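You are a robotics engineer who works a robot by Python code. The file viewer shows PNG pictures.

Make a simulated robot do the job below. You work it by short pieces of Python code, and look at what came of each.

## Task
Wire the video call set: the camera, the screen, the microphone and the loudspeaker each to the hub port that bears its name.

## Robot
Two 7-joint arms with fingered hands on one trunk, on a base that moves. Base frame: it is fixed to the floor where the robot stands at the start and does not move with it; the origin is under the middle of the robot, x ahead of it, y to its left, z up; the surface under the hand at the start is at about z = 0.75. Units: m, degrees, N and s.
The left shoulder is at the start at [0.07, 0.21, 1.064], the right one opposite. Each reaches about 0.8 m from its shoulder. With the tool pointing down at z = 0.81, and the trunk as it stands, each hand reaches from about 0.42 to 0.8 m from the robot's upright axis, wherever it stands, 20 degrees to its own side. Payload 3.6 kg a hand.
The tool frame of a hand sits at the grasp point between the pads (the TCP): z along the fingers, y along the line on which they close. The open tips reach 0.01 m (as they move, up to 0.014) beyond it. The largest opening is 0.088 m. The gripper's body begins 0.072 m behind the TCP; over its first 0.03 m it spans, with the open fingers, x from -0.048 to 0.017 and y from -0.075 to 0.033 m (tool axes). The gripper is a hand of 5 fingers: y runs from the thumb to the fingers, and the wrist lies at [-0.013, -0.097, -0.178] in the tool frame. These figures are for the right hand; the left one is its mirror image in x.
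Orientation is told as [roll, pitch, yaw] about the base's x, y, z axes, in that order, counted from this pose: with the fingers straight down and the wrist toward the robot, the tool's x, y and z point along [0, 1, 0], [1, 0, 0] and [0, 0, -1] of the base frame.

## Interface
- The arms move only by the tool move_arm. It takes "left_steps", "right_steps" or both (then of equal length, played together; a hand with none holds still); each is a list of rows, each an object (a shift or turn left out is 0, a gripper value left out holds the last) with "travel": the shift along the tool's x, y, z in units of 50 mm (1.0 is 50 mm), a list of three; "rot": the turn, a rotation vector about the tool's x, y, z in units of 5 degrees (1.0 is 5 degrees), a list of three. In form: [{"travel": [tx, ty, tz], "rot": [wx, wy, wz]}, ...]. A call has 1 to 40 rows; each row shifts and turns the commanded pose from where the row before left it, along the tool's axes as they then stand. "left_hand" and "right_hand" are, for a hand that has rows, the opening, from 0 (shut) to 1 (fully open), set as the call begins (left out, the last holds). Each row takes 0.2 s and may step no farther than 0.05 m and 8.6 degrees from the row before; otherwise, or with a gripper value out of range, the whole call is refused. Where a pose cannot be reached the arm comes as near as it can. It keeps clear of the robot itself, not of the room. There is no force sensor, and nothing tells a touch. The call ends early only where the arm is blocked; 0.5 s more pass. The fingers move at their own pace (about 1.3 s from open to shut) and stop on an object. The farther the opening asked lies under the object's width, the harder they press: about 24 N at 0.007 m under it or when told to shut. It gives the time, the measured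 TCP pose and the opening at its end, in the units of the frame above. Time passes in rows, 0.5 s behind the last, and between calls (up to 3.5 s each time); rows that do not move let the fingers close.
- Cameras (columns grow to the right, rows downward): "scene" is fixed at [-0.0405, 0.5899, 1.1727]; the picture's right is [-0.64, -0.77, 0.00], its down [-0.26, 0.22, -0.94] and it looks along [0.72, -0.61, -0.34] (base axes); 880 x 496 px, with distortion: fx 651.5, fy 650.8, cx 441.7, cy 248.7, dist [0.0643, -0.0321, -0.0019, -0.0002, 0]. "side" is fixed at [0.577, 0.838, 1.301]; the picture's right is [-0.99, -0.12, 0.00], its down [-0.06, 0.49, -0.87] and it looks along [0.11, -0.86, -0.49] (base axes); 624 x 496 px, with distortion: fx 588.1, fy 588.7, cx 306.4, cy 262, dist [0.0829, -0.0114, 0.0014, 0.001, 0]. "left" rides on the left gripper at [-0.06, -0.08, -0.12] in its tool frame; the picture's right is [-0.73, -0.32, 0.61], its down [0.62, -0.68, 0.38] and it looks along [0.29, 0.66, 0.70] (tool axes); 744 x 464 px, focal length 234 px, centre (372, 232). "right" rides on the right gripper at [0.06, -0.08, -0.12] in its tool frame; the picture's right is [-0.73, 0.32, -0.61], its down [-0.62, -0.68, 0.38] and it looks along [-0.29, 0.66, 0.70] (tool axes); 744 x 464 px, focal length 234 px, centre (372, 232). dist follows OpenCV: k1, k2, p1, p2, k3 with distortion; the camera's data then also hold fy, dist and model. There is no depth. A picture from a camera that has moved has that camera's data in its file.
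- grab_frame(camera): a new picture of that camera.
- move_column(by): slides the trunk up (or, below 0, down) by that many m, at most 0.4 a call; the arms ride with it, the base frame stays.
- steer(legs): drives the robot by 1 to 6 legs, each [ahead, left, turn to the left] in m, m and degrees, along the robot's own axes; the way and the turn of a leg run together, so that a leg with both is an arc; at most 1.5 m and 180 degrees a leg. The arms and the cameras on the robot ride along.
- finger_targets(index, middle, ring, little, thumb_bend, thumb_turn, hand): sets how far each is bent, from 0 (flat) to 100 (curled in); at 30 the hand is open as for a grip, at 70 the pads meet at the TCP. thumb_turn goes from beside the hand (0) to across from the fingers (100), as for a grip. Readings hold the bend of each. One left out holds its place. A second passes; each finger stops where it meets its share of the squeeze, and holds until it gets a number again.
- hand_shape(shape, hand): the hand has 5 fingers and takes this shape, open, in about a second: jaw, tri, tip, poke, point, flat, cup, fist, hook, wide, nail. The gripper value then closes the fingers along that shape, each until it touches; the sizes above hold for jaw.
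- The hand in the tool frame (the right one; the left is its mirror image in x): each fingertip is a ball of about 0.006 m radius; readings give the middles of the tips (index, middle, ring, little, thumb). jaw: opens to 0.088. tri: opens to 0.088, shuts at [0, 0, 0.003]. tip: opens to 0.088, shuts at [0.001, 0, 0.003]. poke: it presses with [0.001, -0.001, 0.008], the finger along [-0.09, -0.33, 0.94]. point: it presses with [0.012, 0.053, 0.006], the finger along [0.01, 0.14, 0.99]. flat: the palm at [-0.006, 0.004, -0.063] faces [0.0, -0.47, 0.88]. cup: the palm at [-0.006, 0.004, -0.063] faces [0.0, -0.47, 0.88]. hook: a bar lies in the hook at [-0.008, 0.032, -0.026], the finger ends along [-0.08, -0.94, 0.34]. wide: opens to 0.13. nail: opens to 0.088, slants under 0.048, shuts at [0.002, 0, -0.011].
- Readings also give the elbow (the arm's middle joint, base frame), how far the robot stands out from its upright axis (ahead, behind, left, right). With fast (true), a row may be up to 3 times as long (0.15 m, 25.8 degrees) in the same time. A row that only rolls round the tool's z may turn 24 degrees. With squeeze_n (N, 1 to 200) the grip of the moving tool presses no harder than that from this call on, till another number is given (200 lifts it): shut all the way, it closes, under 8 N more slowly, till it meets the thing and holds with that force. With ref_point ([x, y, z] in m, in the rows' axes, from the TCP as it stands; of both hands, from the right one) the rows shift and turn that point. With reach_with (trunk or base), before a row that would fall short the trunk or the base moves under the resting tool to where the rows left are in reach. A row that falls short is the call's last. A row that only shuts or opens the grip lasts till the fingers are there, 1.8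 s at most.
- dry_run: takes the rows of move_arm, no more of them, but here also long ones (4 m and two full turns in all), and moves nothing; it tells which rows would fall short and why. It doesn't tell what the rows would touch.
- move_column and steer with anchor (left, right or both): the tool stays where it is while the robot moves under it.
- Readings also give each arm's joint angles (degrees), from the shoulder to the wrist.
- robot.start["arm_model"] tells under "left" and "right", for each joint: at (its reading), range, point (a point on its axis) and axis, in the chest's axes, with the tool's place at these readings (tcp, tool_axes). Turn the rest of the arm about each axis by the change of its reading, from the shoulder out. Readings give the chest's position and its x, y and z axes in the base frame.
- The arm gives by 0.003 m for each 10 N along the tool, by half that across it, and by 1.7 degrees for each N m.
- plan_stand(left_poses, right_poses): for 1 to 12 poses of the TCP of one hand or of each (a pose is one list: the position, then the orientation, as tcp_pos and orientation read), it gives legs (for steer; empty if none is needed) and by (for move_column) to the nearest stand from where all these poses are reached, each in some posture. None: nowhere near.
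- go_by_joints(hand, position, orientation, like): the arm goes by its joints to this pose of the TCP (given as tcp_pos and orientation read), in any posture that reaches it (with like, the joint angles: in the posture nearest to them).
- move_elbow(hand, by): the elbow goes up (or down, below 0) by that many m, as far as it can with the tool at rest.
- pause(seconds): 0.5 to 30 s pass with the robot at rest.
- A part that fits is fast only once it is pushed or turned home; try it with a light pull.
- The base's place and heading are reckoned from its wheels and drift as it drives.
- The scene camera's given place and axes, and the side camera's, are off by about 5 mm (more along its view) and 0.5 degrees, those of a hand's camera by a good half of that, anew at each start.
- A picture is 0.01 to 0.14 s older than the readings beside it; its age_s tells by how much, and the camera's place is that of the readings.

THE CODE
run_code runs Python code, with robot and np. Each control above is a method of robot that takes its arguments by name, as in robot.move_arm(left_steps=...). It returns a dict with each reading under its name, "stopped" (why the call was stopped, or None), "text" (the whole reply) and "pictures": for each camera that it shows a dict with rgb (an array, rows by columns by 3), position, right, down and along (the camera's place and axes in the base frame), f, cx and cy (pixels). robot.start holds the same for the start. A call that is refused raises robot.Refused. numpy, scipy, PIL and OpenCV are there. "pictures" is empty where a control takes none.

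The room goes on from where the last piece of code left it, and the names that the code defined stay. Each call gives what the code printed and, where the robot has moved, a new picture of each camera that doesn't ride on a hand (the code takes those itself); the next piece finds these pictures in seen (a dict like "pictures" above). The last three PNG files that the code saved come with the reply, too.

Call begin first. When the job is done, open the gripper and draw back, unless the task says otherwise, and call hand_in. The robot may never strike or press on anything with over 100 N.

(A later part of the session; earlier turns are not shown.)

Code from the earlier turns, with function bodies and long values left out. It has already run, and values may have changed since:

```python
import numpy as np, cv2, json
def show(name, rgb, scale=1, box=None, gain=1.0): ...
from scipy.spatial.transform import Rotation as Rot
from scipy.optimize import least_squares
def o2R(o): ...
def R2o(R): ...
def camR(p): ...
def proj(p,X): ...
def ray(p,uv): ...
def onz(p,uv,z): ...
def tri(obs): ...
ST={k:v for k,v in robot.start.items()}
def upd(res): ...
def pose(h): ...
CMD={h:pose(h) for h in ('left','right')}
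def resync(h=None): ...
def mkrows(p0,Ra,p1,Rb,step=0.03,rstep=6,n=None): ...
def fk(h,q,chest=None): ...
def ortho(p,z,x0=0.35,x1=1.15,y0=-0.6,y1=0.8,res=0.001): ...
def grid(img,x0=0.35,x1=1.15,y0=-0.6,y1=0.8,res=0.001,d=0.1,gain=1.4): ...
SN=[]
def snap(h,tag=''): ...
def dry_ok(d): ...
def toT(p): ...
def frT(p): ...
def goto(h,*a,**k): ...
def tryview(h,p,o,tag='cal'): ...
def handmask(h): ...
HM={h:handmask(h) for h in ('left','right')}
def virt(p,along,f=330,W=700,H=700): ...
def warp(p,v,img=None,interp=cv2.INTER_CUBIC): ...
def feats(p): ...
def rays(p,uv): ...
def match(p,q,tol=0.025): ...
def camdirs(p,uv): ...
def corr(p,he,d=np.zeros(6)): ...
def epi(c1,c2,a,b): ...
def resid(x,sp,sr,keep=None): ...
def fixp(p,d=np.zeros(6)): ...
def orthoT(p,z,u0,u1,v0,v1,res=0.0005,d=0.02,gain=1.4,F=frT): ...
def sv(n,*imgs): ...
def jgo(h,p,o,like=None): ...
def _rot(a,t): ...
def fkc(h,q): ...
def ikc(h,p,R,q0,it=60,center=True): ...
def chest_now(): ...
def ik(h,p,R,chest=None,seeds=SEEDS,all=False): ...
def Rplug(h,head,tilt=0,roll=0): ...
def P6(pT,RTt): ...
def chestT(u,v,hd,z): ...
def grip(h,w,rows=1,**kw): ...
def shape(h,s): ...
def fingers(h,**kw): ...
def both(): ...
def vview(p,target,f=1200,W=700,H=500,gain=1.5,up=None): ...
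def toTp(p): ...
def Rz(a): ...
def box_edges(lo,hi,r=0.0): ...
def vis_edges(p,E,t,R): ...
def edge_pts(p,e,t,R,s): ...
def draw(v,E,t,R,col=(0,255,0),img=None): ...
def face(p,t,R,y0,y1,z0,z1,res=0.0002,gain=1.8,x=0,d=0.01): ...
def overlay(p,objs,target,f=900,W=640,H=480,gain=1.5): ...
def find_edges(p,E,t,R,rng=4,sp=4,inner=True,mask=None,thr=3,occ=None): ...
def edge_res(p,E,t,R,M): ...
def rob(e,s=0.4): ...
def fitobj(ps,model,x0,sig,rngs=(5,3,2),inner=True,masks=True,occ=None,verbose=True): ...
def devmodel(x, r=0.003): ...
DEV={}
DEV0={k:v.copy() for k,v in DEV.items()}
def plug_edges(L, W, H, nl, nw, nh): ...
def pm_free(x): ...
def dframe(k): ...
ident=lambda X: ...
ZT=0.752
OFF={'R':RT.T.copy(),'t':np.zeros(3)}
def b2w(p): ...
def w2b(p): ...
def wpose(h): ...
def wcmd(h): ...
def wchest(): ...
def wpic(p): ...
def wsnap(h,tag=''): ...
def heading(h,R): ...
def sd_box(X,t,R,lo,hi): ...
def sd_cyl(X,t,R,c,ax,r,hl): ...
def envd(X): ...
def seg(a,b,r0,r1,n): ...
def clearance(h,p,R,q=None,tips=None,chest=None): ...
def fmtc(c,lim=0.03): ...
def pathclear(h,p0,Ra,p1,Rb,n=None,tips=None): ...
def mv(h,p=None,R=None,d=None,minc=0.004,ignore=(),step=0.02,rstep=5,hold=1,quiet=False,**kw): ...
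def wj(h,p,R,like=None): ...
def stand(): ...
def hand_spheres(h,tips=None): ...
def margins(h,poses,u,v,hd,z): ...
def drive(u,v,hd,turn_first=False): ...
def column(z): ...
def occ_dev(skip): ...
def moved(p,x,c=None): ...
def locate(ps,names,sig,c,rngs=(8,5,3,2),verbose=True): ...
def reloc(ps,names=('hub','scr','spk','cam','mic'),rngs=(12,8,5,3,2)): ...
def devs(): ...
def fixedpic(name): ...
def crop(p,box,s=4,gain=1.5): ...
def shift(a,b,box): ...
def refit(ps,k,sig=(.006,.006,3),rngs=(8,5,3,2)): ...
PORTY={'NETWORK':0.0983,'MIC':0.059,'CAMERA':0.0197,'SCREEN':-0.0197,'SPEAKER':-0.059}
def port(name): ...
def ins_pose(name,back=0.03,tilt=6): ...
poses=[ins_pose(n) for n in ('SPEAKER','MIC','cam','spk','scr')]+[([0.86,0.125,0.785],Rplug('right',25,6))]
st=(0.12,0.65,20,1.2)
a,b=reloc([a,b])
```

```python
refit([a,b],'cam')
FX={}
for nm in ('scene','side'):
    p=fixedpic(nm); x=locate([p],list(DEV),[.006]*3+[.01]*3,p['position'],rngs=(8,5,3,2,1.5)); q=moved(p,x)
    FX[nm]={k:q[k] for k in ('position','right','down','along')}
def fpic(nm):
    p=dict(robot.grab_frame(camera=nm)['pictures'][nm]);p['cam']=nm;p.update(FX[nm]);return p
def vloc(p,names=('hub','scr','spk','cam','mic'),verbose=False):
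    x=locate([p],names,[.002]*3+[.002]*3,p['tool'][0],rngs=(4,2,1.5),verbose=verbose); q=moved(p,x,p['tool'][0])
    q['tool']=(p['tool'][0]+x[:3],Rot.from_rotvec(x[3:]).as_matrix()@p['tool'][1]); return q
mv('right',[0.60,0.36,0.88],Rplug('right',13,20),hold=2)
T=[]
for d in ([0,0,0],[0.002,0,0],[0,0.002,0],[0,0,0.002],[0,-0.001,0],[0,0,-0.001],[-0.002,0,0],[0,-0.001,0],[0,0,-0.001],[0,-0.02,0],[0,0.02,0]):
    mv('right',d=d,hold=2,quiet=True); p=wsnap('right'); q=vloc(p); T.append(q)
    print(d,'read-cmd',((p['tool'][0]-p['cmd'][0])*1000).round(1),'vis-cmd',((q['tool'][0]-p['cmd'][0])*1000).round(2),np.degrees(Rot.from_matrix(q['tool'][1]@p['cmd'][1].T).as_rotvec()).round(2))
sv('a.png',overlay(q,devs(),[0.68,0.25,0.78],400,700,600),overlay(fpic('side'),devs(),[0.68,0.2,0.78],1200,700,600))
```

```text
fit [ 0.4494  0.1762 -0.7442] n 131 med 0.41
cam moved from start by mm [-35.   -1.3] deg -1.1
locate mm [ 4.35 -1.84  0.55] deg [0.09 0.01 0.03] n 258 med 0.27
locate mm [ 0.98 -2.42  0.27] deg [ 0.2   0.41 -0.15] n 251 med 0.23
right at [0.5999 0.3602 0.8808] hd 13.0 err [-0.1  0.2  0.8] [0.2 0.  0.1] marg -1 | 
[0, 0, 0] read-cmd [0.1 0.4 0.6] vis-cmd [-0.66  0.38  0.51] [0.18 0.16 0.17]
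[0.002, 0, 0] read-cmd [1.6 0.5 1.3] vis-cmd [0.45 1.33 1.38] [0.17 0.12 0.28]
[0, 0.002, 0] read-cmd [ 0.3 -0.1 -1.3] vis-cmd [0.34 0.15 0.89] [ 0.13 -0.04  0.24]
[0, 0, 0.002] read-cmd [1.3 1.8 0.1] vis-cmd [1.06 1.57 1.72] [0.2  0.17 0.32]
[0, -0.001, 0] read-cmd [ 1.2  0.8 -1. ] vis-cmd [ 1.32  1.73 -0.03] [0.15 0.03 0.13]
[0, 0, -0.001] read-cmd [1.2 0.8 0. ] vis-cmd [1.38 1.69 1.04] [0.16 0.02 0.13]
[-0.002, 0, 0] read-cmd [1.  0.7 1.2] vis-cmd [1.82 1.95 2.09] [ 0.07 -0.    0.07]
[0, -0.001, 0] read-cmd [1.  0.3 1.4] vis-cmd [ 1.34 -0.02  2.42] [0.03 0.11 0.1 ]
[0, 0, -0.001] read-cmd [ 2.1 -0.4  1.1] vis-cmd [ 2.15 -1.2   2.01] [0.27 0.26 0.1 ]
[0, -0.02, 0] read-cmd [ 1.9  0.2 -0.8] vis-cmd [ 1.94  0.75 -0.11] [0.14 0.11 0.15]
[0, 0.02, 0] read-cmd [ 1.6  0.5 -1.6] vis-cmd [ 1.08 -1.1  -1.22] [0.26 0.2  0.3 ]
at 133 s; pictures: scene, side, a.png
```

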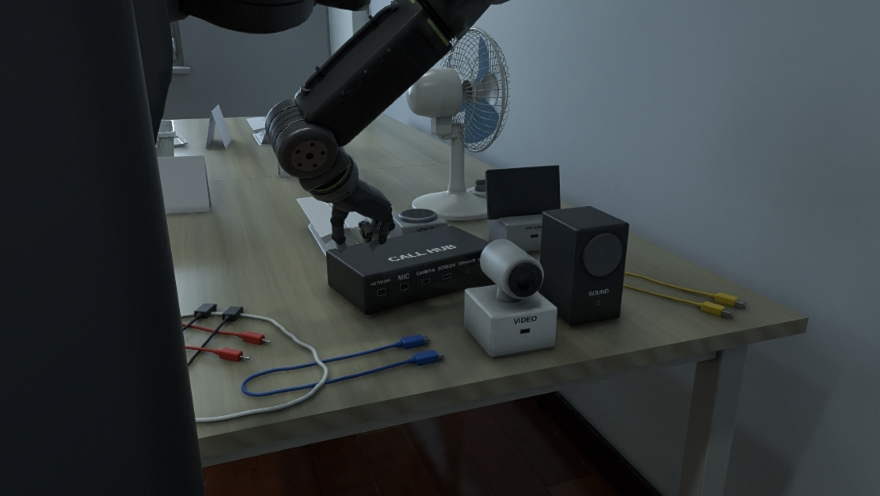

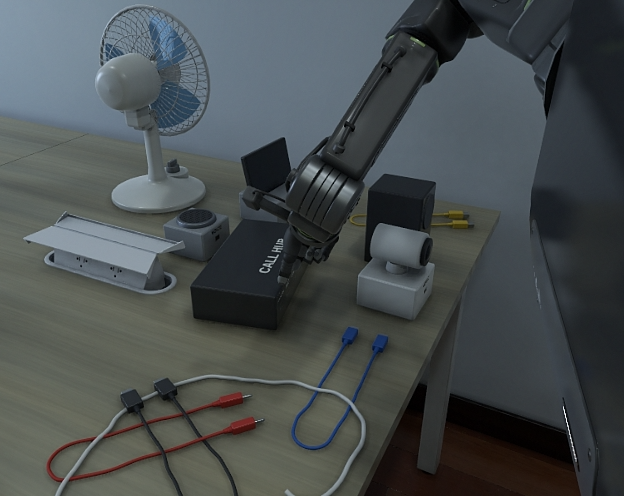

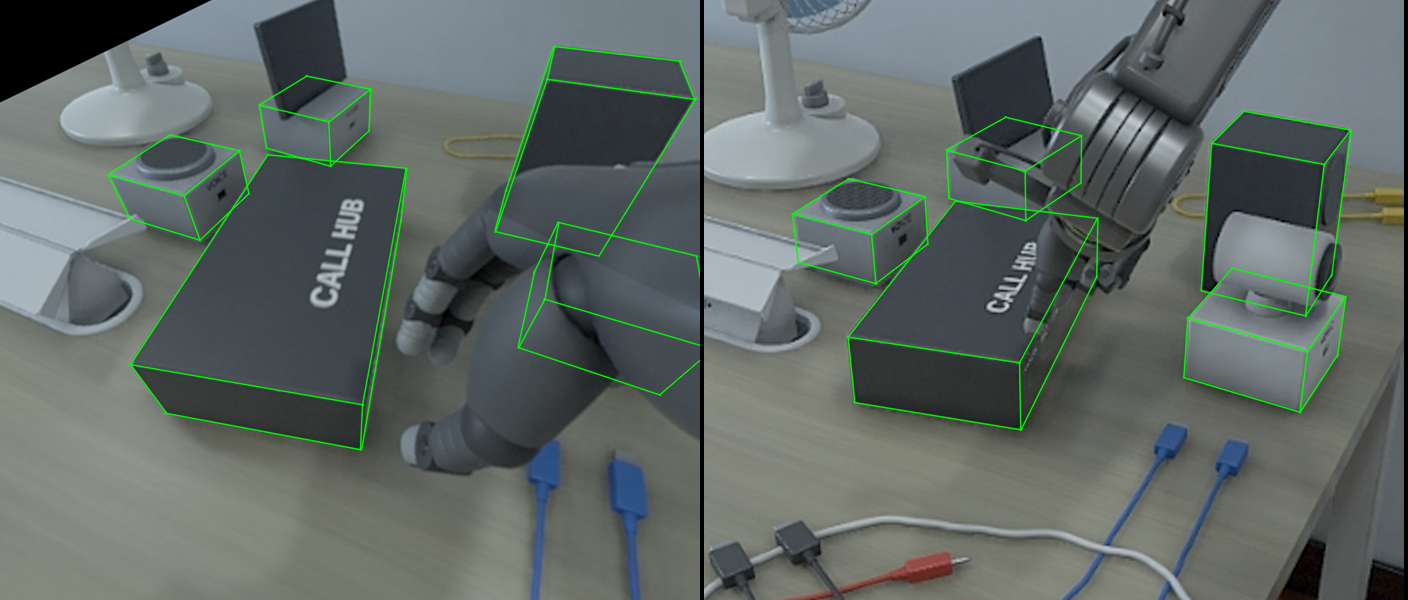

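```python
def cast(p,uv):
    d=rays(p,uv);o=p['position'];t=np.where(d[:,2]<-0.05,(ZT-o[2])/d[:,2],9.);X=o+t[:,None]*d
    t[(X[:,0]<0.41)|(X[:,0]>1.0)|(X[:,1]<-0.25)|(X[:,1]>0.9)]=9; lab=np.array(['table']*len(t),dtype=object)
    for k,x in DEV.items():
        tt,R=dframe(k);oo=(o-tt)@R;dd=d@R;lo=np.array([0,-x[4]/2,x[6]])-0.000;hi=np.array([x[3],x[4]/2,x[5]])
        a=(lo-0.002-oo)/dd;b=(hi+0.002-oo)/dd;t0=np.minimum(a,b).max(1);t1=np.maximum(a,b).min(1)
        a=(lo-oo)/dd;b=(hi-oo)/dd;t2=np.minimum(a,b).max(1)
        hit=(t0<t1)&(t0>0)&(t0<t);t[hit]=np.clip(t2,t0,t0+0.006)[hit];lab[hit]=k
    return o+t[:,None]*d,t<5,lab
def gray(p): return (255*(cv2.cvtColor(p['rgb'],cv2.COLOR_RGB2GRAY)/255.)**0.7).astype(np.uint8)
def track(ref,p,mask=None):
    g0,g1=gray(ref),gray(p);m=HM[ref['cam']].copy() if mask is None else mask; m=cv2.erode(m,np.ones((21,21),np.uint8))
    uv=cv2.goodFeaturesToTrack(g0,500,0.003,5,mask=m)[:,0];X,ok,lab=cast(ref,uv);uv,X=uv[ok],X[ok]
    u1,st,_=cv2.calcOpticalFlowPyrLK(g0,g1,uv,proj(p,X).astype(np.float32),winSize=(13,13),maxLevel=1,flags=cv2.OPTFLOW_USE_INITIAL_FLOW,criteria=(3,50,0.001))
    ok=st[:,0]>0;u1,X=u1[ok],X[ok];c=p['tool'][0]
    s=least_squares(lambda z:(proj(moved(p,z*1e-3,c),X)-u1).ravel(),np.zeros(6),loss='cauchy',f_scale=0.1);x=s.x*1e-3
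    q=moved(p,x,c);q['tool']=(c+x[:3],Rot.from_rotvec(x[3:]).as_matrix()@p['tool'][1]);q['fit']=(len(X),float(np.median(abs(s.fun)).round(3)));return q
mv('right',[0.62,0.25,0.86],Rplug('right',13,6),hold=2)
ref=wsnap('right'); s0=fpic('scene'); T=[]
def fkerr(h): return (fk(h,ST[h+'_joint angles'],wchest())[0]-wcmd(h)[0])*1000
for d in ([0,0,0],[0,0,0],[0.001,0,0],[0,0.001,0],[0,0,0.001],[0,-0.001,0],[0,0,-0.001],[-0.001,0,0],[0,-0.005,0],[0,0.005,0],None,None):
    if d is None: upd(robot.pause(seconds=1))
    else: mv('right',d=d,hold=2,quiet=True)
    p=wsnap('right'); q=track(ref,p); T.append(q)
    print(d,'read',((p['tool'][0]-p['cmd'][0])*1000).round(1),'vis',((q['tool'][0]-p['cmd'][0])*1000).round(2),np.degrees(Rot.from_matrix(q['tool'][1]@p['cmd'][1].T).as_rotvec()).round(2),q['fit'],'fk',fkerr('right').round(1),ST['chest position'])
```

```text
right at [0.6215 0.251  0.8591] hd 13.3 err [ 1.5  1.  -0.9] [0.2 0.1 0.3] marg 17 | 
[0, 0, 0] read [ 1.7  0.9 -0.9] vis [ 1.67  0.96 -0.84] [0.11 0.17 0.17] (297, 0.069) fk [-0.8 -0.3  0.3] [0.3588, 0.5992, 1.2187]
[0, 0, 0] read [ 1.7  0.9 -0.9] vis [ 1.58  0.9  -0.79] [0.14 0.18 0.17] (296, 0.148) fk [-0.8 -0.3  0.3] [0.3588, 0.5992, 1.2187]
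[0.001, 0, 0] read [-0.2  0.1 -1.1] vis [-1.28 -0.94 -0.74] [0.11 0.28 0.04] (296, 0.066) fk [-1.2 -0.6 -0.6] [0.3589, 0.5992, 1.2187]
[0, 0.001, 0] read [ 1.1  0.4 -3.3] vis [ 1.24  0.19 -3.88] [0.21 0.28 0.22] (296, 0.118) fk [ 0.3 -0.2  0.4] [0.3589, 0.5992, 1.2187]
[0, 0, 0.001] read [ 0.8  0.9 -2. ] vis [ 0.21  0.21 -1.74] [0.18 0.24 0.2 ] (297, 0.114) fk [-0.6 -0.3 -0.3] [0.3589, 0.5992, 1.2187]
[0, -0.001, 0] read [ 2.5  0.4 -1.9] vis [ 2.59 -0.85 -1.78] [0.12 0.14 0.29] (295, 0.121) fk [ 0.8 -1.2 -0.1] [0.3589, 0.5992, 1.2187]
[0, 0, -0.001] read [ 2.1  0.7 -2. ] vis [ 1.69  1.12 -2.58] [0.21 0.1  0.26] (297, 0.085) fk [ 0.2 -1.1 -0.2] [0.3589, 0.5992, 1.2187]
[-0.001, 0, 0] read [ 2.6  0.2 -0.6] vis [ 2.71 -0.56 -0.57] [0.1  0.07 0.32] (297, 0.083) fk [ 0.4 -0.8  0.4] [0.3588, 0.5992, 1.2187]
[0, -0.005, 0] read [ 1.   1.6 -1.2] vis [ 1.31  2.26 -0.05] [ 0.1   0.03 -0.03] (287, 0.529) fk [ 0.3 -0.2  0.2] [0.3588, 0.5991, 1.2187]
[0, 0.005, 0] read [3.4 1.4 0.6] vis [3.06 0.63 0.48] [ 0.04 -0.02  0.03] (295, 0.183) fk [ 0.1 -0.7  1.2] [0.3589, 0.5993, 1.2187]
None read [3.4 1.5 0.6] vis [2.99 0.78 0.51] [0.16 0.   0.01] (296, 0.179) fk [-0.2 -0.1  1. ] [0.3588, 0.5992, 1.2187]
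None read [3.4 1.5 0.6] vis [3.   0.79 0.53] [0.16 0.01 0.01] (294, 0.216) fk [-0.2 -0.1  1. ] [0.3588, 0.5992, 1.2187]
at 144 s; pictures: scene, side
```

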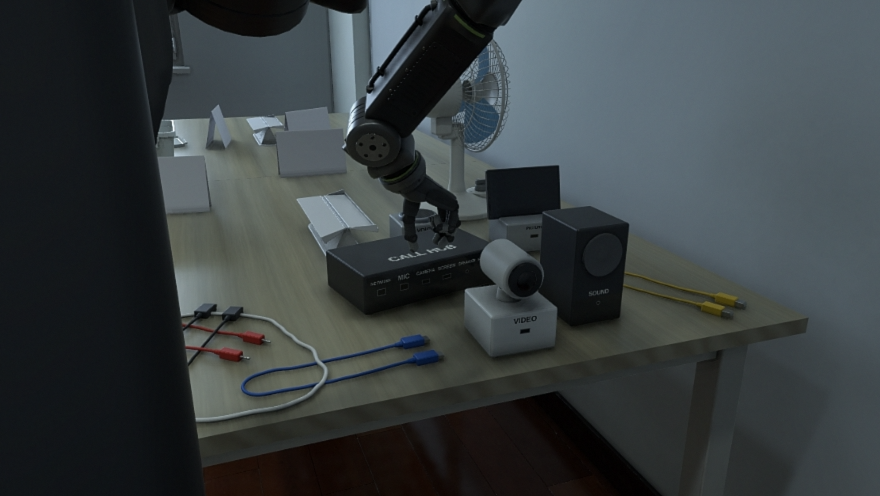

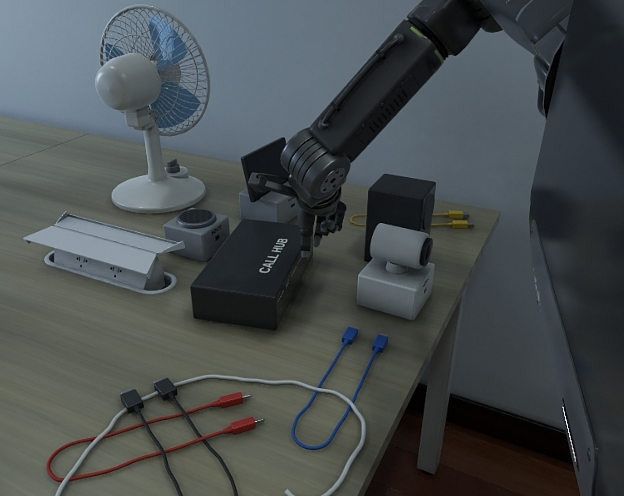

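```python
def rel(h,d=(0,0,0),n=1,hold=0,R=None,**kw):
    p,Rc=wcmd(h); return goto(h,w2b(p+np.array(d)),OFF['R'].T@(Rc if R is None else R),n=n,hold=hold,check=False,quiet=True,**kw)
def probe(d,n=1,hold=1):
    rel('right',d,n,hold);p=wsnap('right'); q=track(ref,p); SN.pop()
    e=(q['tool'][0]-p['cmd'][0])*1000
    print(np.array(d)*1000,n,'read',((p['tool'][0]-p['cmd'][0])*1000).round(1),'vis',e.round(2),np.degrees(Rot.from_matrix(q['tool'][1]@p['cmd'][1].T).as_rotvec()).round(2)); return e
for s in (0.00002,0.0001,0.0003):
    for i in range(5): probe([s,0,0])
for i in range(5): probe([-0.001,0,0],n=10)
for i in range(3): probe([0.001,0,0],n=30)
```

```text
[0.02 0.   0.  ] 1 read [3.4 1.5 0.6] vis [2.95 0.77 0.46] [ 0.16 -0.01  0.01]
[0.02 0.   0.  ] 1 read [3.4 1.5 0.6] vis [2.94 0.76 0.5 ] [ 0.18 -0.01  0.01]
[0.02 0.   0.  ] 1 read [3.3 1.5 0.6] vis [2.93 0.78 0.5 ] [0.16 0.   0.01]
[0.02 0.   0.  ] 1 read [3.3 1.5 0.6] vis [2.89 0.75 0.47] [ 0.17 -0.01  0.02]
[0.02 0.   0.  ] 1 read [3.3 1.5 0.6] vis [2.89 0.76 0.47] [ 0.17 -0.01  0.01]
[0.1 0.  0. ] 1 read [3.2 1.5 0.6] vis [2.81 0.74 0.37] [ 0.1  -0.    0.04]
[0.1 0.  0. ] 1 read [3.1 1.5 0.6] vis [2.71 0.74 0.36] [ 0.12 -0.01  0.04]
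[0.1 0.  0. ] 1 read [ 0.7  1.3 -0.6] vis [ 0.34  0.6  -0.66] [0.17 0.   0.01]
[0.1 0.  0. ] 1 read [ 0.5  1.5 -1. ] vis [-0.33  2.02 -0.57] [0.08 0.03 0.04]
[0.1 0.  0. ] 1 read [ 0.4  1.9 -1. ] vis [-0.52  2.34 -0.5 ] [0.08 0.03 0.04]
[0.3 0.  0. ] 1 read [ 0.2  2.1 -0.9] vis [-0.63  2.53 -0.5 ] [0.08 0.04 0.04]
[0.3 0.  0. ] 1 read [ 1.1 -0.8 -2.2] vis [-0.16 -0.95 -1.84] [0.09 0.01 0.06]
[0.3 0.  0. ] 1 read [ 1.  -0.6 -2.2] vis [-0.28 -0.84 -1.73] [0.12 0.02 0.05]
[0.3 0.  0. ] 1 read [ 1.  0. -1.] vis [ 1.86  0.17 -0.81] [0.13 0.01 0.03]
[0.3 0.  0. ] 1 read [ 0.   0.2 -1.1] vis [-1.26  0.69 -1.96] [0.16 0.09 0.08]
[-1.  0.  0.] 10 read [ 1.4  0.3 -1.1] vis [ 0.15  0.58 -2.07] [ 0.2   0.09 -0.02]
[-1.  0.  0.] 10 read [ 0.6 -0.6 -1.9] vis [-0.08 -0.48 -0.77] [0.09 0.17 0.06]
[-1.  0.  0.] 10 read [ 1.6 -0.1 -3. ] vis [ 2.28  0.18 -3.71] [0.16 0.18 0.07]
[-1.  0.  0.] 10 read [ 1.5 -0.6 -0.9] vis [ 1.41 -0.85 -1.24] [0.01 0.17 0.11]
[-1.  0.  0.] 10 read [ 3.3  0.7 -1. ] vis [ 2.69 -0.09 -1.3 ] [0.11 0.13 0.04]
[1. 0. 0.] 30 read [ 2.3  0.7 -1. ] vis [ 1.66 -0.06 -1.21] [0.17 0.14 0.01]
[1. 0. 0.] 30 read [ 1.3  0.7 -1. ] vis [ 0.69 -0.08 -1.29] [0.13 0.13 0.02]
[1. 0. 0.] 30 read [ 0.3  0.7 -1. ] vis [-0.31 -0.1  -1.29] [0.13 0.13 0.02]
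at 182 s; pictures: scene, side
```

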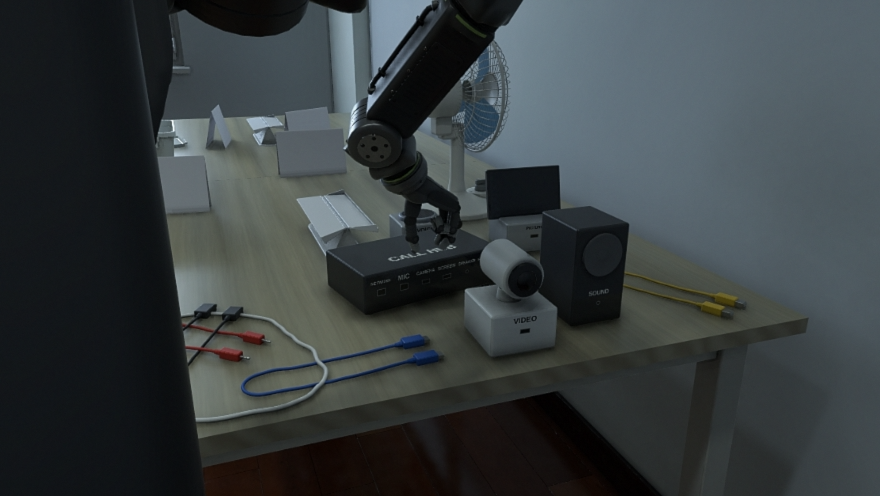

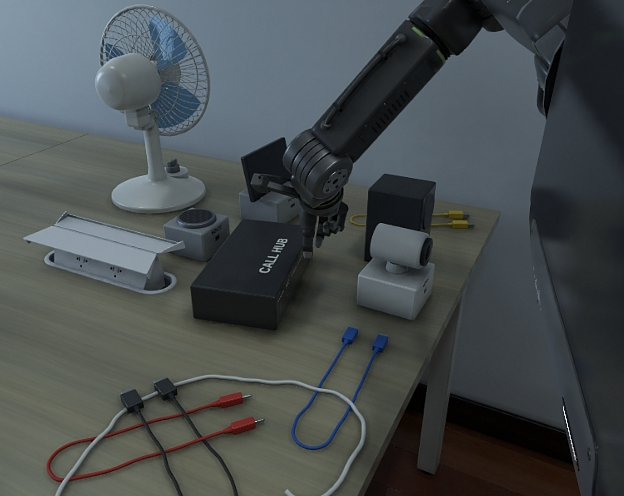

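```python
E=[probe([0,0.002*(-1)**i,0],n=2,hold=2) for i in range(8)]
print(np.mean(E,0),np.std(E,0))
mv('right',[0.60,0.22,0.97],Rplug('right',50,6))
grip('left',0.032)
mv('left',[0.62,0.68,0.95],Rplug('left',-110,0))
mv('left',[0.60,0.575,0.82],Rplug('left',-130,0),hold=2); a=wsnap('left')
sv('a.png',orthoT(a,0.762,0.52,0.66,0.46,0.60,res=0.0002,d=0.01,F=ident),crop(a,(200,100,600,450),2))
```

```text
[0. 2. 0.] 2 read [-1.1 -0.4 -2.3] vis [-1.25 -1.28 -2.56] [0.12 0.08 0.08]
[ 0. -2.  0.] 2 read [-0.6  0.3 -1.4] vis [-0.6  -0.79 -2.37] [ 0.12  0.19 -0.02]
[0. 2. 0.] 2 read [-1.9 -0.8 -1.5] vis [-1.94 -1.68 -0.92] [0.05 0.13 0.04]
[ 0. -2.  0.] 2 read [-1.1 -1.7 -2.3] vis [-2.13 -2.24 -2.03] [ 0.13  0.22 -0.  ]
[0. 2. 0.] 2 read [-1.7 -1.2 -1.2] vis [-1.58 -1.8  -0.25] [0.14 0.23 0.02]
[ 0. -2.  0.] 2 read [ 0.1 -0.6  0. ] vis [-0.48 -1.65 -0.98] [0.08 0.29 0.12]
[0. 2. 0.] 2 read [ 0.5  0.7 -1.8] vis [-1.2   0.85 -1.47] [0.13 0.29 0.06]
[ 0. -2.  0.] 2 read [ 0.4 -0.8 -1. ] vis [-1.14 -0.82 -0.81] [0.17 0.22 0.17]
[-1.2889 -1.1767 -1.425 ] [0.5453 0.8954 0.7706]
right at [0.5987 0.2183 0.9692] hd 50.1 err [-1.3 -1.7 -0.8] [0.3 0.1 0.2] marg 19 | 
left width 0.0301 bend [55.0, 55.0, 95.0, 96.0, 57.0, 100.0] 
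   tips mm [[-7.6, 21.8, 4.4], [7.1, 22.1, 2.7], [21.0, -6.3, -45.8], [30.0, -7.0, -51.9], [1.4, -22.6, 3.3]]
left at [0.6195 0.6795 0.9516] hd -109.8 err [-0.5 -0.5  1.6] [ 0.3 -0.   0.2] marg 26 | 
left at [0.6019 0.572  0.8196] hd -129.5 err [ 1.9 -3.  -0.4] [ 0.3 -0.3  0.5] marg 14 |
at 200 s; pictures: scene, side, a.png
```

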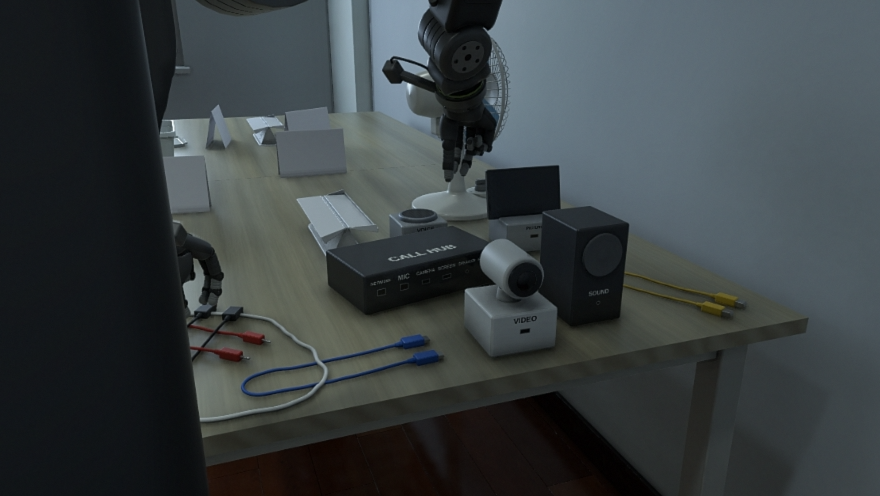

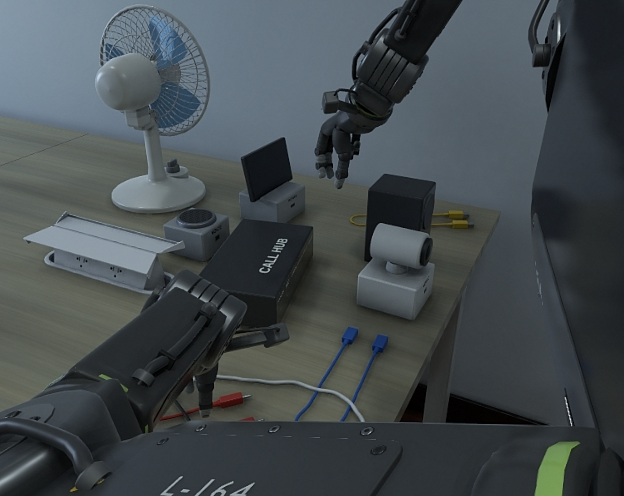

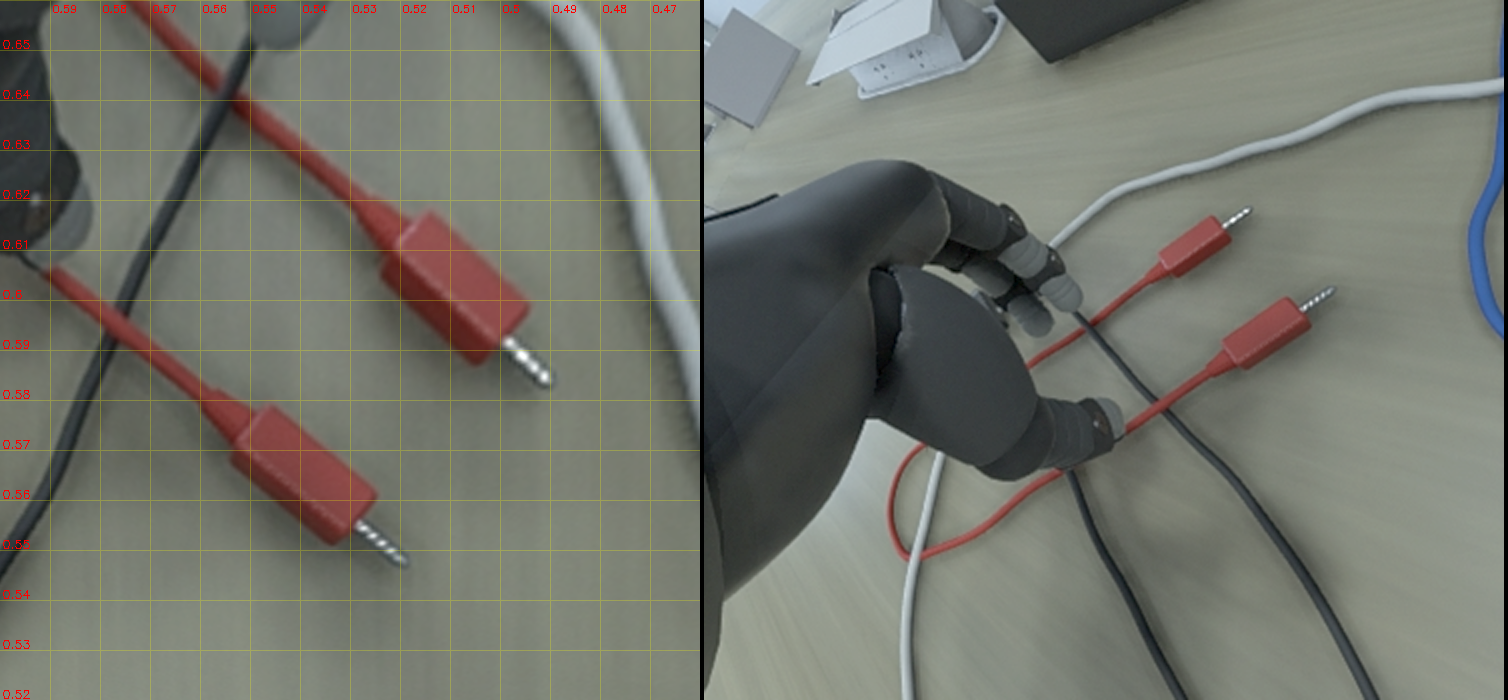

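```python
def jack_edges(L,W,H,nl,nd):
    E=box_edges([-L,-W/2,-H/2],[0,W/2,H/2],0.0015)
    E+=[e for e in box_edges([0.001,-nd/2,-nd/2],[nl,nd/2,nd/2],nd/2*0.999) if abs(e[0][0]-e[1][0])>1e-6]
    return E
def pmj(x): return jack_edges(*x[4:9]),np.array(x[:3]),Rz(x[3])
mv('left',[0.575,0.555,0.80],Rplug('left',-115,25),hold=2); b=wsnap('left')
for p in (a,b):
  for x0 in ([0.557,0.531,0.757,-131],[0.594,0.501,0.757,-131]):
    x=fitobj([p],pmj,x0+[.029,.012,.010,.013,.0035],[.003,.003,1e-5,3,.002,.002,.002,1e-5,1e-5],rngs=(4,2,1.5),inner=True)
sv('a.png',overlay(b,[pmj(x)],[0.575,0.52,0.757],1200,700,600),overlay(a,[pmj(x)],[0.575,0.52,0.757],1200,700,600))
```

```text
left at [0.5767 0.5544 0.7997] hd -115.0 err [ 1.7 -0.6 -0.3] [ 0.1 -0.  -0. ] marg 20 | 
fit [   0.5569    0.5275    0.757  -130.1536    0.0293    0.0116    0.0113    0.013     0.0035] n 52 med 0.11
fit [   0.5945    0.4969    0.757  -133.7171    0.0289    0.0118    0.0107    0.013     0.0035] n 51 med 0.11
fit [   0.5562    0.528     0.757  -130.9094    0.0291    0.0151    0.0109    0.013     0.0035] n 27 med 0.16
fit [   0.5933    0.4981    0.757  -131.2567    0.0302    0.0161    0.0089    0.013     0.0035] n 31 med 0.16
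at 202 s; pictures: scene, side, a.png
```

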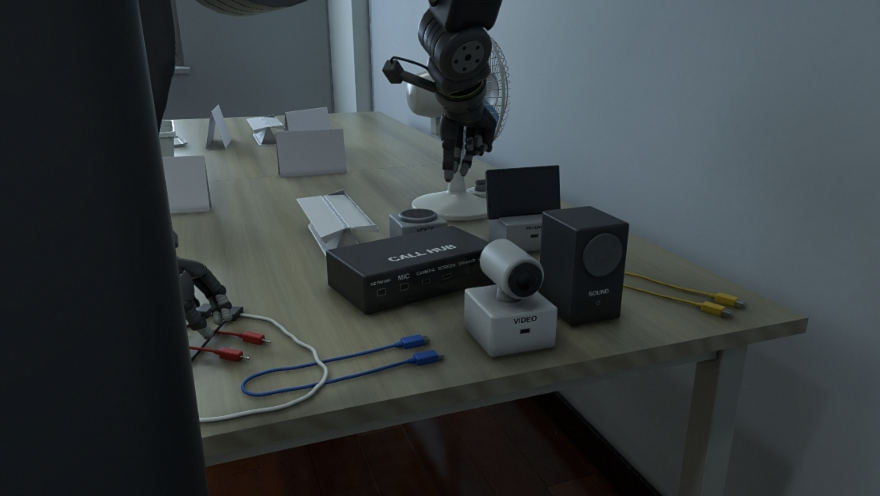

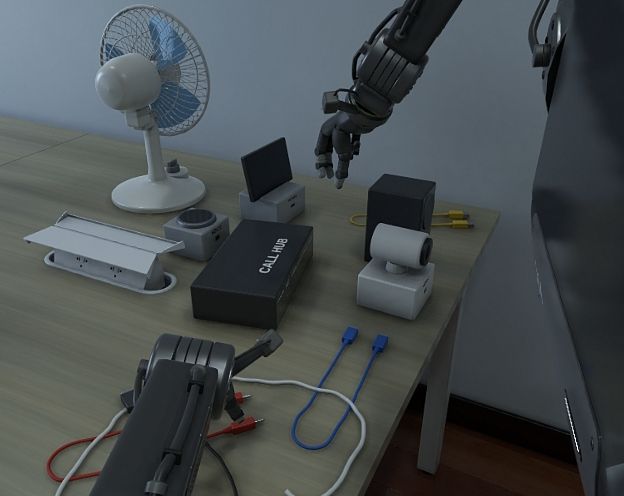

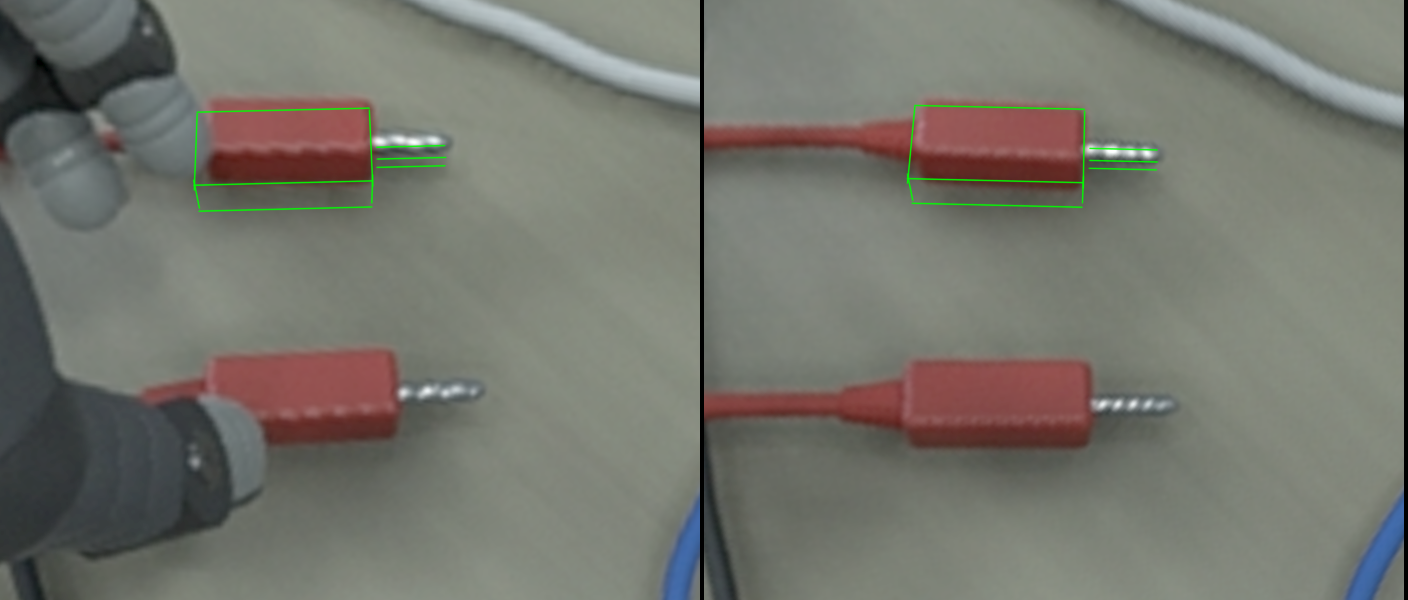

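```python
from scipy.optimize import minimize
from scipy.spatial import ConvexHull
PL={'red':dict(L=.029,W=.0116,H=.011,nl=.0135,nw=.0035,nh=.0035),'blue':dict(L=.029,W=.0165,H=.010,nl=.0095,nw=.012,nh=.0045),
    'black':dict(L=.029,W=.019,H=.010,nl=.009,nw=.014,nh=.0045),'yellow':dict(L=.029,W=.016,H=.012,nl=.012,nw=.0117,nh=.008)}
def pedges(c):
    d=PL[c]
    return jack_edges(d['L'],d['W'],d['H'],d['nl'],d['nw']) if c=='red' else plug_edges(d['L'],d['W'],d['H'],d['nl'],d['nw'],d['nh'])
def cscore(p,c):
    k='cs'+c
    if k not in p:
        a=p['rgb'].astype(float);s=a.sum(2)+12;r,g,b=a[...,0]/s,a[...,1]/s,a[...,2]/s
        if c=='red': v=(r-g-0.04)/0.16
        elif c=='blue': v=(b-r-0.06)/0.16
        elif c=='yellow': v=(r-b-0.10)/0.14
        else:
            l=a.mean(2);bg=cv2.medianBlur(l.astype(np.uint8),61).astype(float);v=(0.85-l/(bg+1))/0.3
        p[k]=np.clip(v,0,1)
    return p[k]
def hull_uv(p,c,t,R):
    d=PL[c];C=np.array([[x,y,z] for x in(-d['L']+.0004,-.0004) for y in(-d['W']/2+.0004,d['W']/2-.0004) for z in(-d['H']/2+.0004,d['H']/2-.0004)])
    uv=proj(p,C@R.T+t);return uv[ConvexHull(uv).vertices]
def sil_cost(p,c,t,R,blur=0.7):
    h=hull_uv(p,c,t,R);S=cscore(p,c);x0,y0=np.maximum(np.floor(h.min(0)-5),0).astype(int);x1,y1=np.minimum(np.ceil(h.max(0)+5),[S.shape[1],S.shape[0]]).astype(int)
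    if x1<=x0 or y1<=y0: return 0.
    U,V=np.meshgrid(np.arange(x0,x1),np.arange(y0,y1));e=np.roll(h,-1,0)-h;n=np.c_[e[:,1],-e[:,0]];n/=np.linalg.norm(n,axis=1,keepdims=True)+1e-9
    D=((U[...,None]-h[:,0])*n[:,0]+(V[...,None]-h[:,1])*n[:,1]).max(2)
    m=1/(1+np.exp(np.clip(D/blur*2,-30,30)));return float((m*(0.5-S[y0:y1,x0:x1])).sum())
def fitplug(ps,c,x0,search=0.006,hs=15,z=None,verbose=True,roll=0):
    """plug lying on the table: x=(u,v,heading) of the middle of the body's front face"""
    d=PL[c];z=ZT+(d['H'] if roll%180==0 else d['W'])/2 if z is None else z;x0=np.array(x0,float);Rr=Rot.from_euler('x',roll,degrees=True).as_matrix()
    def tr(y):
        R=Rz(x0[2]+y[2]);mid=np.array([x0[0],x0[1],z])-Rz(x0[2])@[d['L']/2,0,0]+[y[0]*1e-3,y[1]*1e-3,0];return mid+R@[d['L']/2,0,0],R@Rr
    f=lambda y:sum(sil_cost(p,c,*tr(y)) for p in ps)
    g=np.arange(-search,search+1e-6,0.003)*1000
    y=min(([a,b,h] for a in g for b in g for h in np.arange(-hs,hs+1,15)),key=f)
    y=minimize(f,y,method='Nelder-Mead',options=dict(initial_simplex=np.vstack([y,y+np.diag([1.5,1.5,6])]),xatol=0.03,fatol=0.05)).x
    t,R=tr(y);E=pedges(c)
    x=fitobj(ps,lambda x:(E,np.array([x[0],x[1],z]),Rz(x[2])@Rr),[t[0],t[1],x0[2]+y[2]],[.0007,.0007,2],rngs=(1.5,1.25),masks=False,verbose=False)
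    if verbose: print(c,'sil',t[:2],round(x0[2]+y[2],1),'edge',x)
    return x
def pobj(c,x,z=None,roll=0): return pedges(c),np.array([x[0],x[1],z or ZT+PL[c]['H' if roll%180==0 else 'W']/2]),Rz(x[2])@Rot.from_euler('x',roll,degrees=True).as_matrix()
for p in (a,b):
    r1=fitplug([p],'red',[0.557,0.531,-131]); r2=fitplug([p],'red',[0.594,0.501,-131])
def grasp_pose(h,x,back=0.017,tilt=0,dz=0.0,flip=False):
    R=Rplug(h,x[2]+(180 if flip else 0),tilt); return np.array([x[0],x[1],ZT+0.0100+dz])-Rz(x[2])@[back+0.003*np.sin(np.radians(tilt))*(-1 if flip else 1),0,0],R
grip('left',0.024)
p,R=grasp_pose('left',r1,0.0145)
mv('left',p+[0,0,0.025],R,hold=2); c=wsnap('left'); r1=fitplug([c],'red',r1)
sv('a.png',overlay(b,[pobj('red',r1),pobj('red',r2)],[0.575,0.52,0.757],1200,700,600),overlay(c,[pobj('red',r1),pobj('red',r2)],[0.575,0.52,0.757],1000,700,600))
```

```text
red sil [0.557  0.5276] -129.8 edge [   0.5569    0.5275 -129.6931]
red sil [0.5943 0.4974] -134.1 edge [   0.5941    0.4972 -134.2252]
red sil [0.5573 0.5258] -131.2 edge [   0.5574    0.5261 -130.6294]
red sil [0.5949 0.4956] -133.0 edge [   0.5949    0.4958 -133.8586]
left width 0.0234 bend [60.0, 60.0, 95.0, 96.0, 60.0, 100.0] 
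   tips mm [[-6.3, 18.4, 1.7], [7.0, 17.1, 3.0], [21.0, -6.3, -45.8], [30.0, -7.0, -51.9], [-0.1, -18.0, 1.7]]
left at [0.5695 0.5383 0.7862] hd -130.4 err [ 2.6  1.2 -0.8] [-0.1 -0.1  0.2] marg 11 | 
red sil [0.5574 0.5261] -132.2 edge [   0.5578    0.5262 -130.8901]
at 205 s; pictures: scene, side, a.png
```

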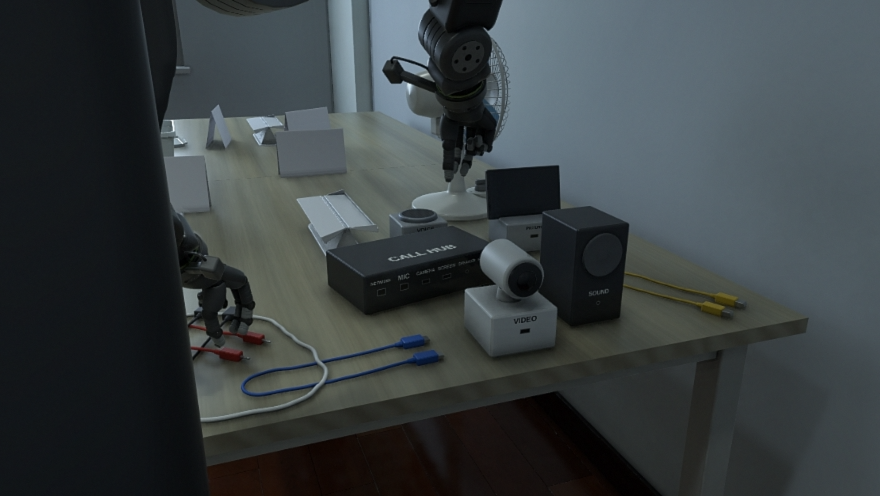

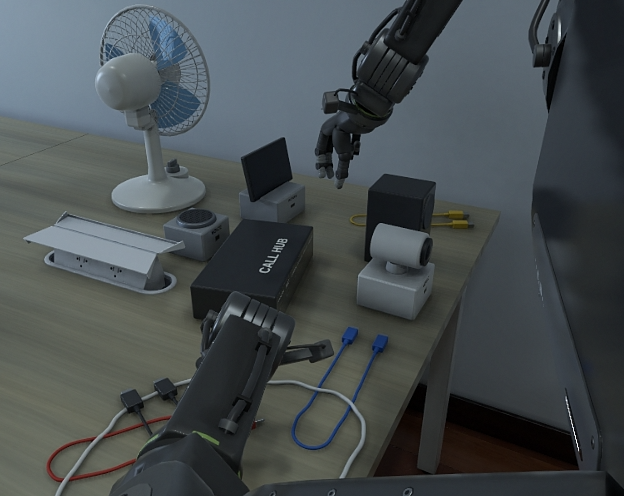

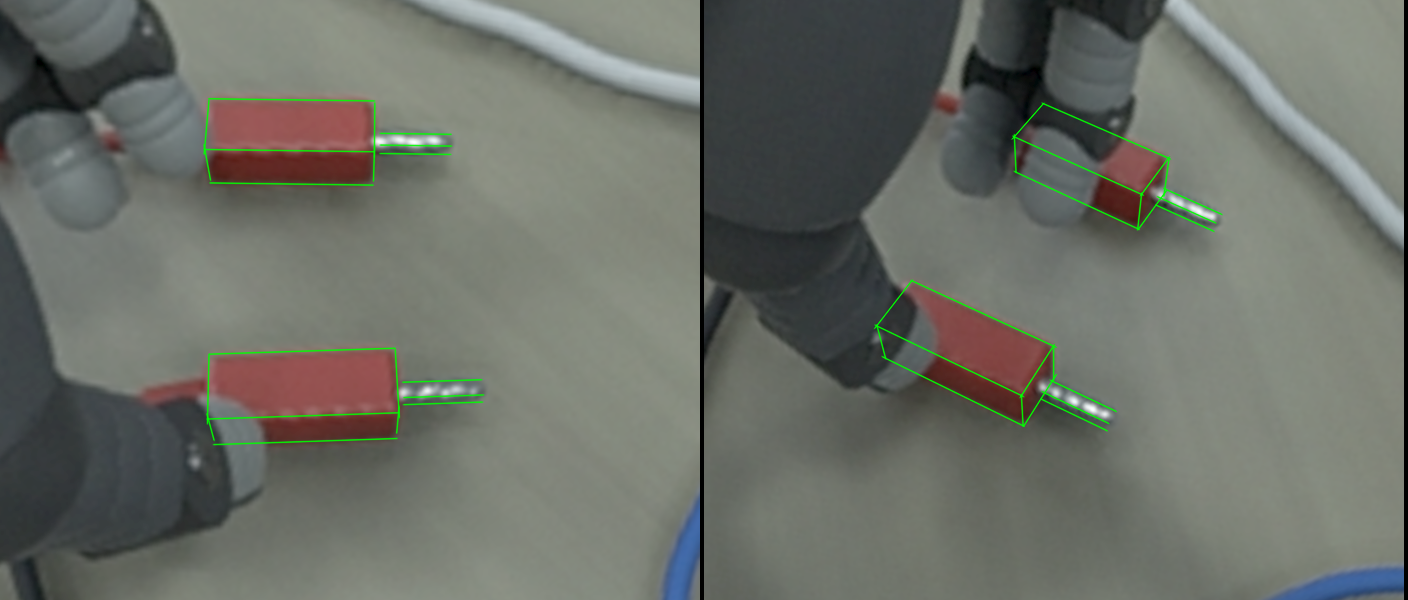

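```python
def learn(h,k=0.3):
    p,R=CMD[h];m,Rm=pose(h);CMD[h]=(p+k*(m-p),Rot.from_rotvec(k*Rot.from_matrix(Rm@R.T).as_rotvec()).as_matrix()@R)
_mv=mv
def mv(h,p=None,R=None,d=None,free=True,**k):
    r=_mv(h,p,R,d,**k)
    if free: learn(h)
    return r
def intool(p,obj):
    t,R=p['tool'];return (R.T@(obj[1]-t)*1000).round(1),R.T@obj[2]
def handview(p,objs=(),f=1000,W=560,H=480,tips=True,at=(0.01,0,0.003)):
    t,R=p['tool'];at=np.array(at)*([1,1,1] if p['cam']=='right' else [-1,1,1]);v=vview(p,t+R@at,f,W,H,1.6)
    for o in objs: draw(v,*o)
    if tips:
        for i in (0,1,4):
            X=t+R@p['tips'][i];uv=proj(v,X);cv2.circle(v['rgb'],(int(uv[0]),int(uv[1])),int(f*0.006/((X-v['position'])@v['along'])),(255,255,0),1)
    return v['rgb']
learn('left',0.5)
p,R=grasp_pose('left',r1,0.0145)
mv('left',p+[0,0,0.006],R,ignore=('table',))
mv('left',p,R,ignore=('table',),free=False,hold=2); c=wsnap('left')
grip('left',0,squeeze_n=12); d=wsnap('left')
mv('left',d=[0,0,0.02],ignore=('table',),step=0.008,hold=2,free=False); e=wsnap('left'); print(ST['left_fingertips'])
sv('a.png',handview(c,[pobj('red',r1)],W=500),handview(d,W=500),handview(e,W=500))
```

```text
left at [0.5682 0.5362 0.7686] hd -130.9 err [ 0.9 -1.   0.6] [ 0.2  0.1 -0. ] marg 10 | table-middle 8
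left at [0.5689 0.5365 0.7617] hd -130.9 err [ 1.7 -0.6 -0.3] [ 0.2  0.1 -0. ] marg 10 | table-middle 1
left width 0.0067 bend [67.0, 68.0, 99.0, 100.0, 66.0, 100.0] 
   tips mm [[-7.9, 8.6, 3.1], [7.7, 7.7, 3.8], [20.9, -6.1, -50.6], [30.4, -6.9, -55.8], [0.8, -11.1, 2.4]]
left at [0.5688 0.5361 0.7831] hd -130.9 err [ 1.5 -1.   1.1] [ 0.2  0.1 -0. ] marg 11 | 
[[-0.0079, 0.0086, 0.0031], [0.0077, 0.0077, 0.0038], [0.0216, -0.0046, -0.0553], [0.0318, -0.0046, -0.0596], [0.0008, -0.0111, 0.0024]]
at 210 s; pictures: scene, side, a.png
```

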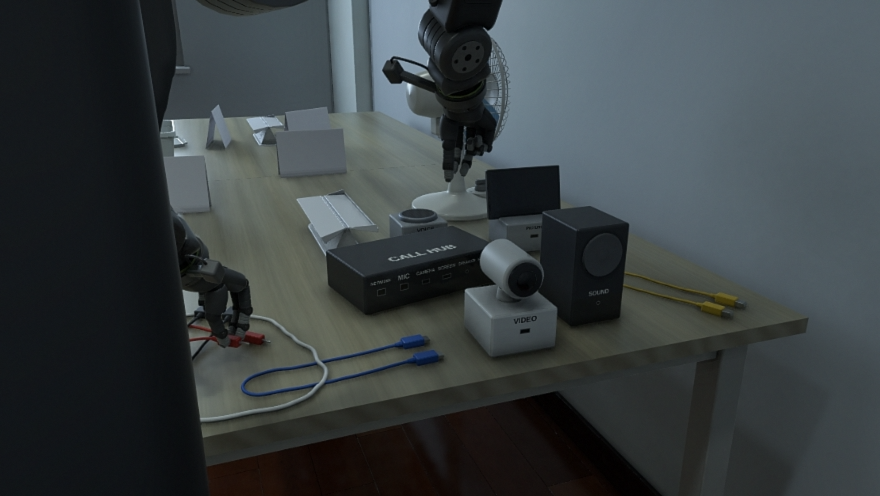

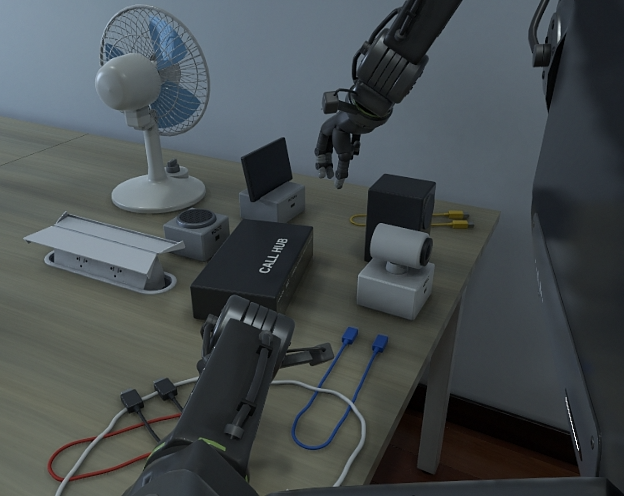

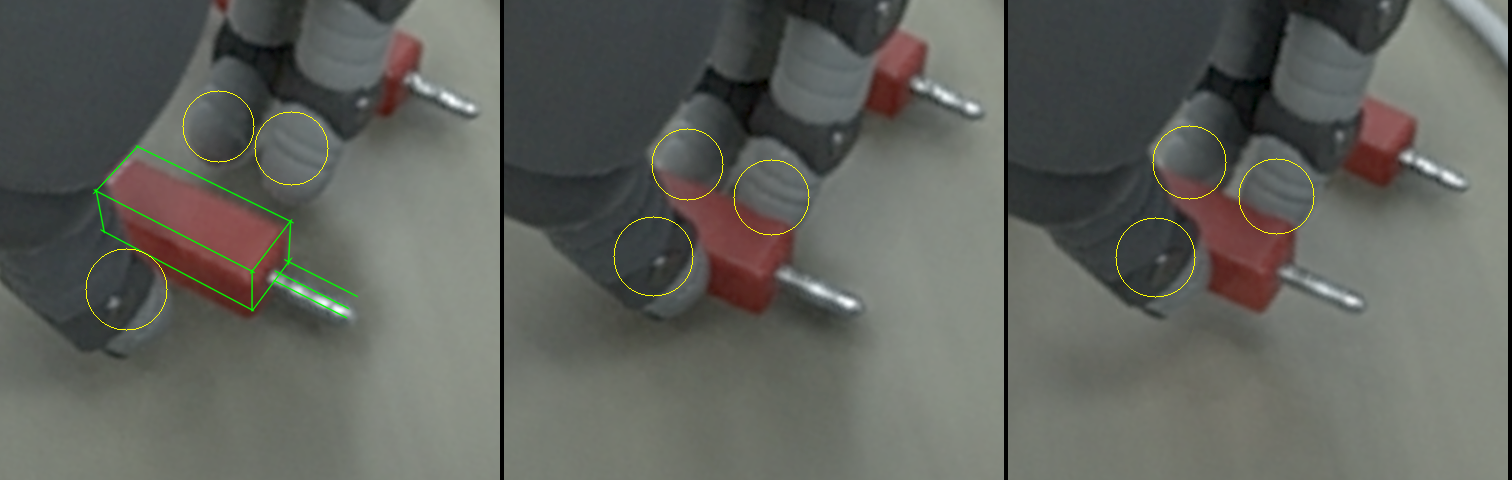

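```python
print([(hd,int(ik('left',[0.58,0.45,0.79],Rplug('left',hd),wchest())[0]),int(ik('left',[0.62,0.55,0.79],Rplug('left',hd),wchest())[0])) for hd in (-240,-220,-200,-90,-70,-50,-30,-10)])
mv('left',[0.57,0.47,0.79],Rplug('left',-90),step=0.012,rstep=4,hold=2); a=wsnap('left'); print(ST['left_fingertips'])
show('a.png',a['rgb'],2,gain=1.4)
```

```text
[(-240, -99, -99), (-220, -99, -99), (-200, -99, -99), (-90, -99, -1), (-70, -99, -11), (-50, -99, -99), (-30, -99, -99), (-10, -99, -99)]
DRY: left hand would fall short: row 3, 4, 5, 6, 7, 8, 9, 10, 11 (row 3: the arm would meet the robot's body; short by 0.006 m and 3.0 degrees; no clear posture reaches the last pose from here; it does with the base 0.0 m ahead and -0.1 to the left; with reach_with the robot looks for a place from which the rows are in reach)
left fingertips at the last pose, as now bent (base frame): [[0.702, 0.236, 0.787], [0.706, 0.25, 0.786], [0.698, 0.267, 0.845], [0.702, 0.276, 0.849], [0.686, 0.249, 0.788]]
Traceback (most recent call last):
  File "code38", line 6, in mv
    r=_mv(h,p,R,d,**k)
  File "code23", line 84, in mv
    r=goto(h,w2b(p),OFF['R'].T@R,n=min(n,40-hold),hold=hold,quiet=True,**kw)
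  File "code7", line 7, in goto
    r=_goto(h,*a,**k)
  File "code4", line 17, in goto
    if not dry_ok(d): print('DRY:',d['text']); raise RuntimeError('dry run fails')
                                               ^^^^^^^^^^^^^^^^^^^^^^^^^^^^^^^^^^^
RuntimeError: dry run fails
at 210 s; pictures: scene, side
```

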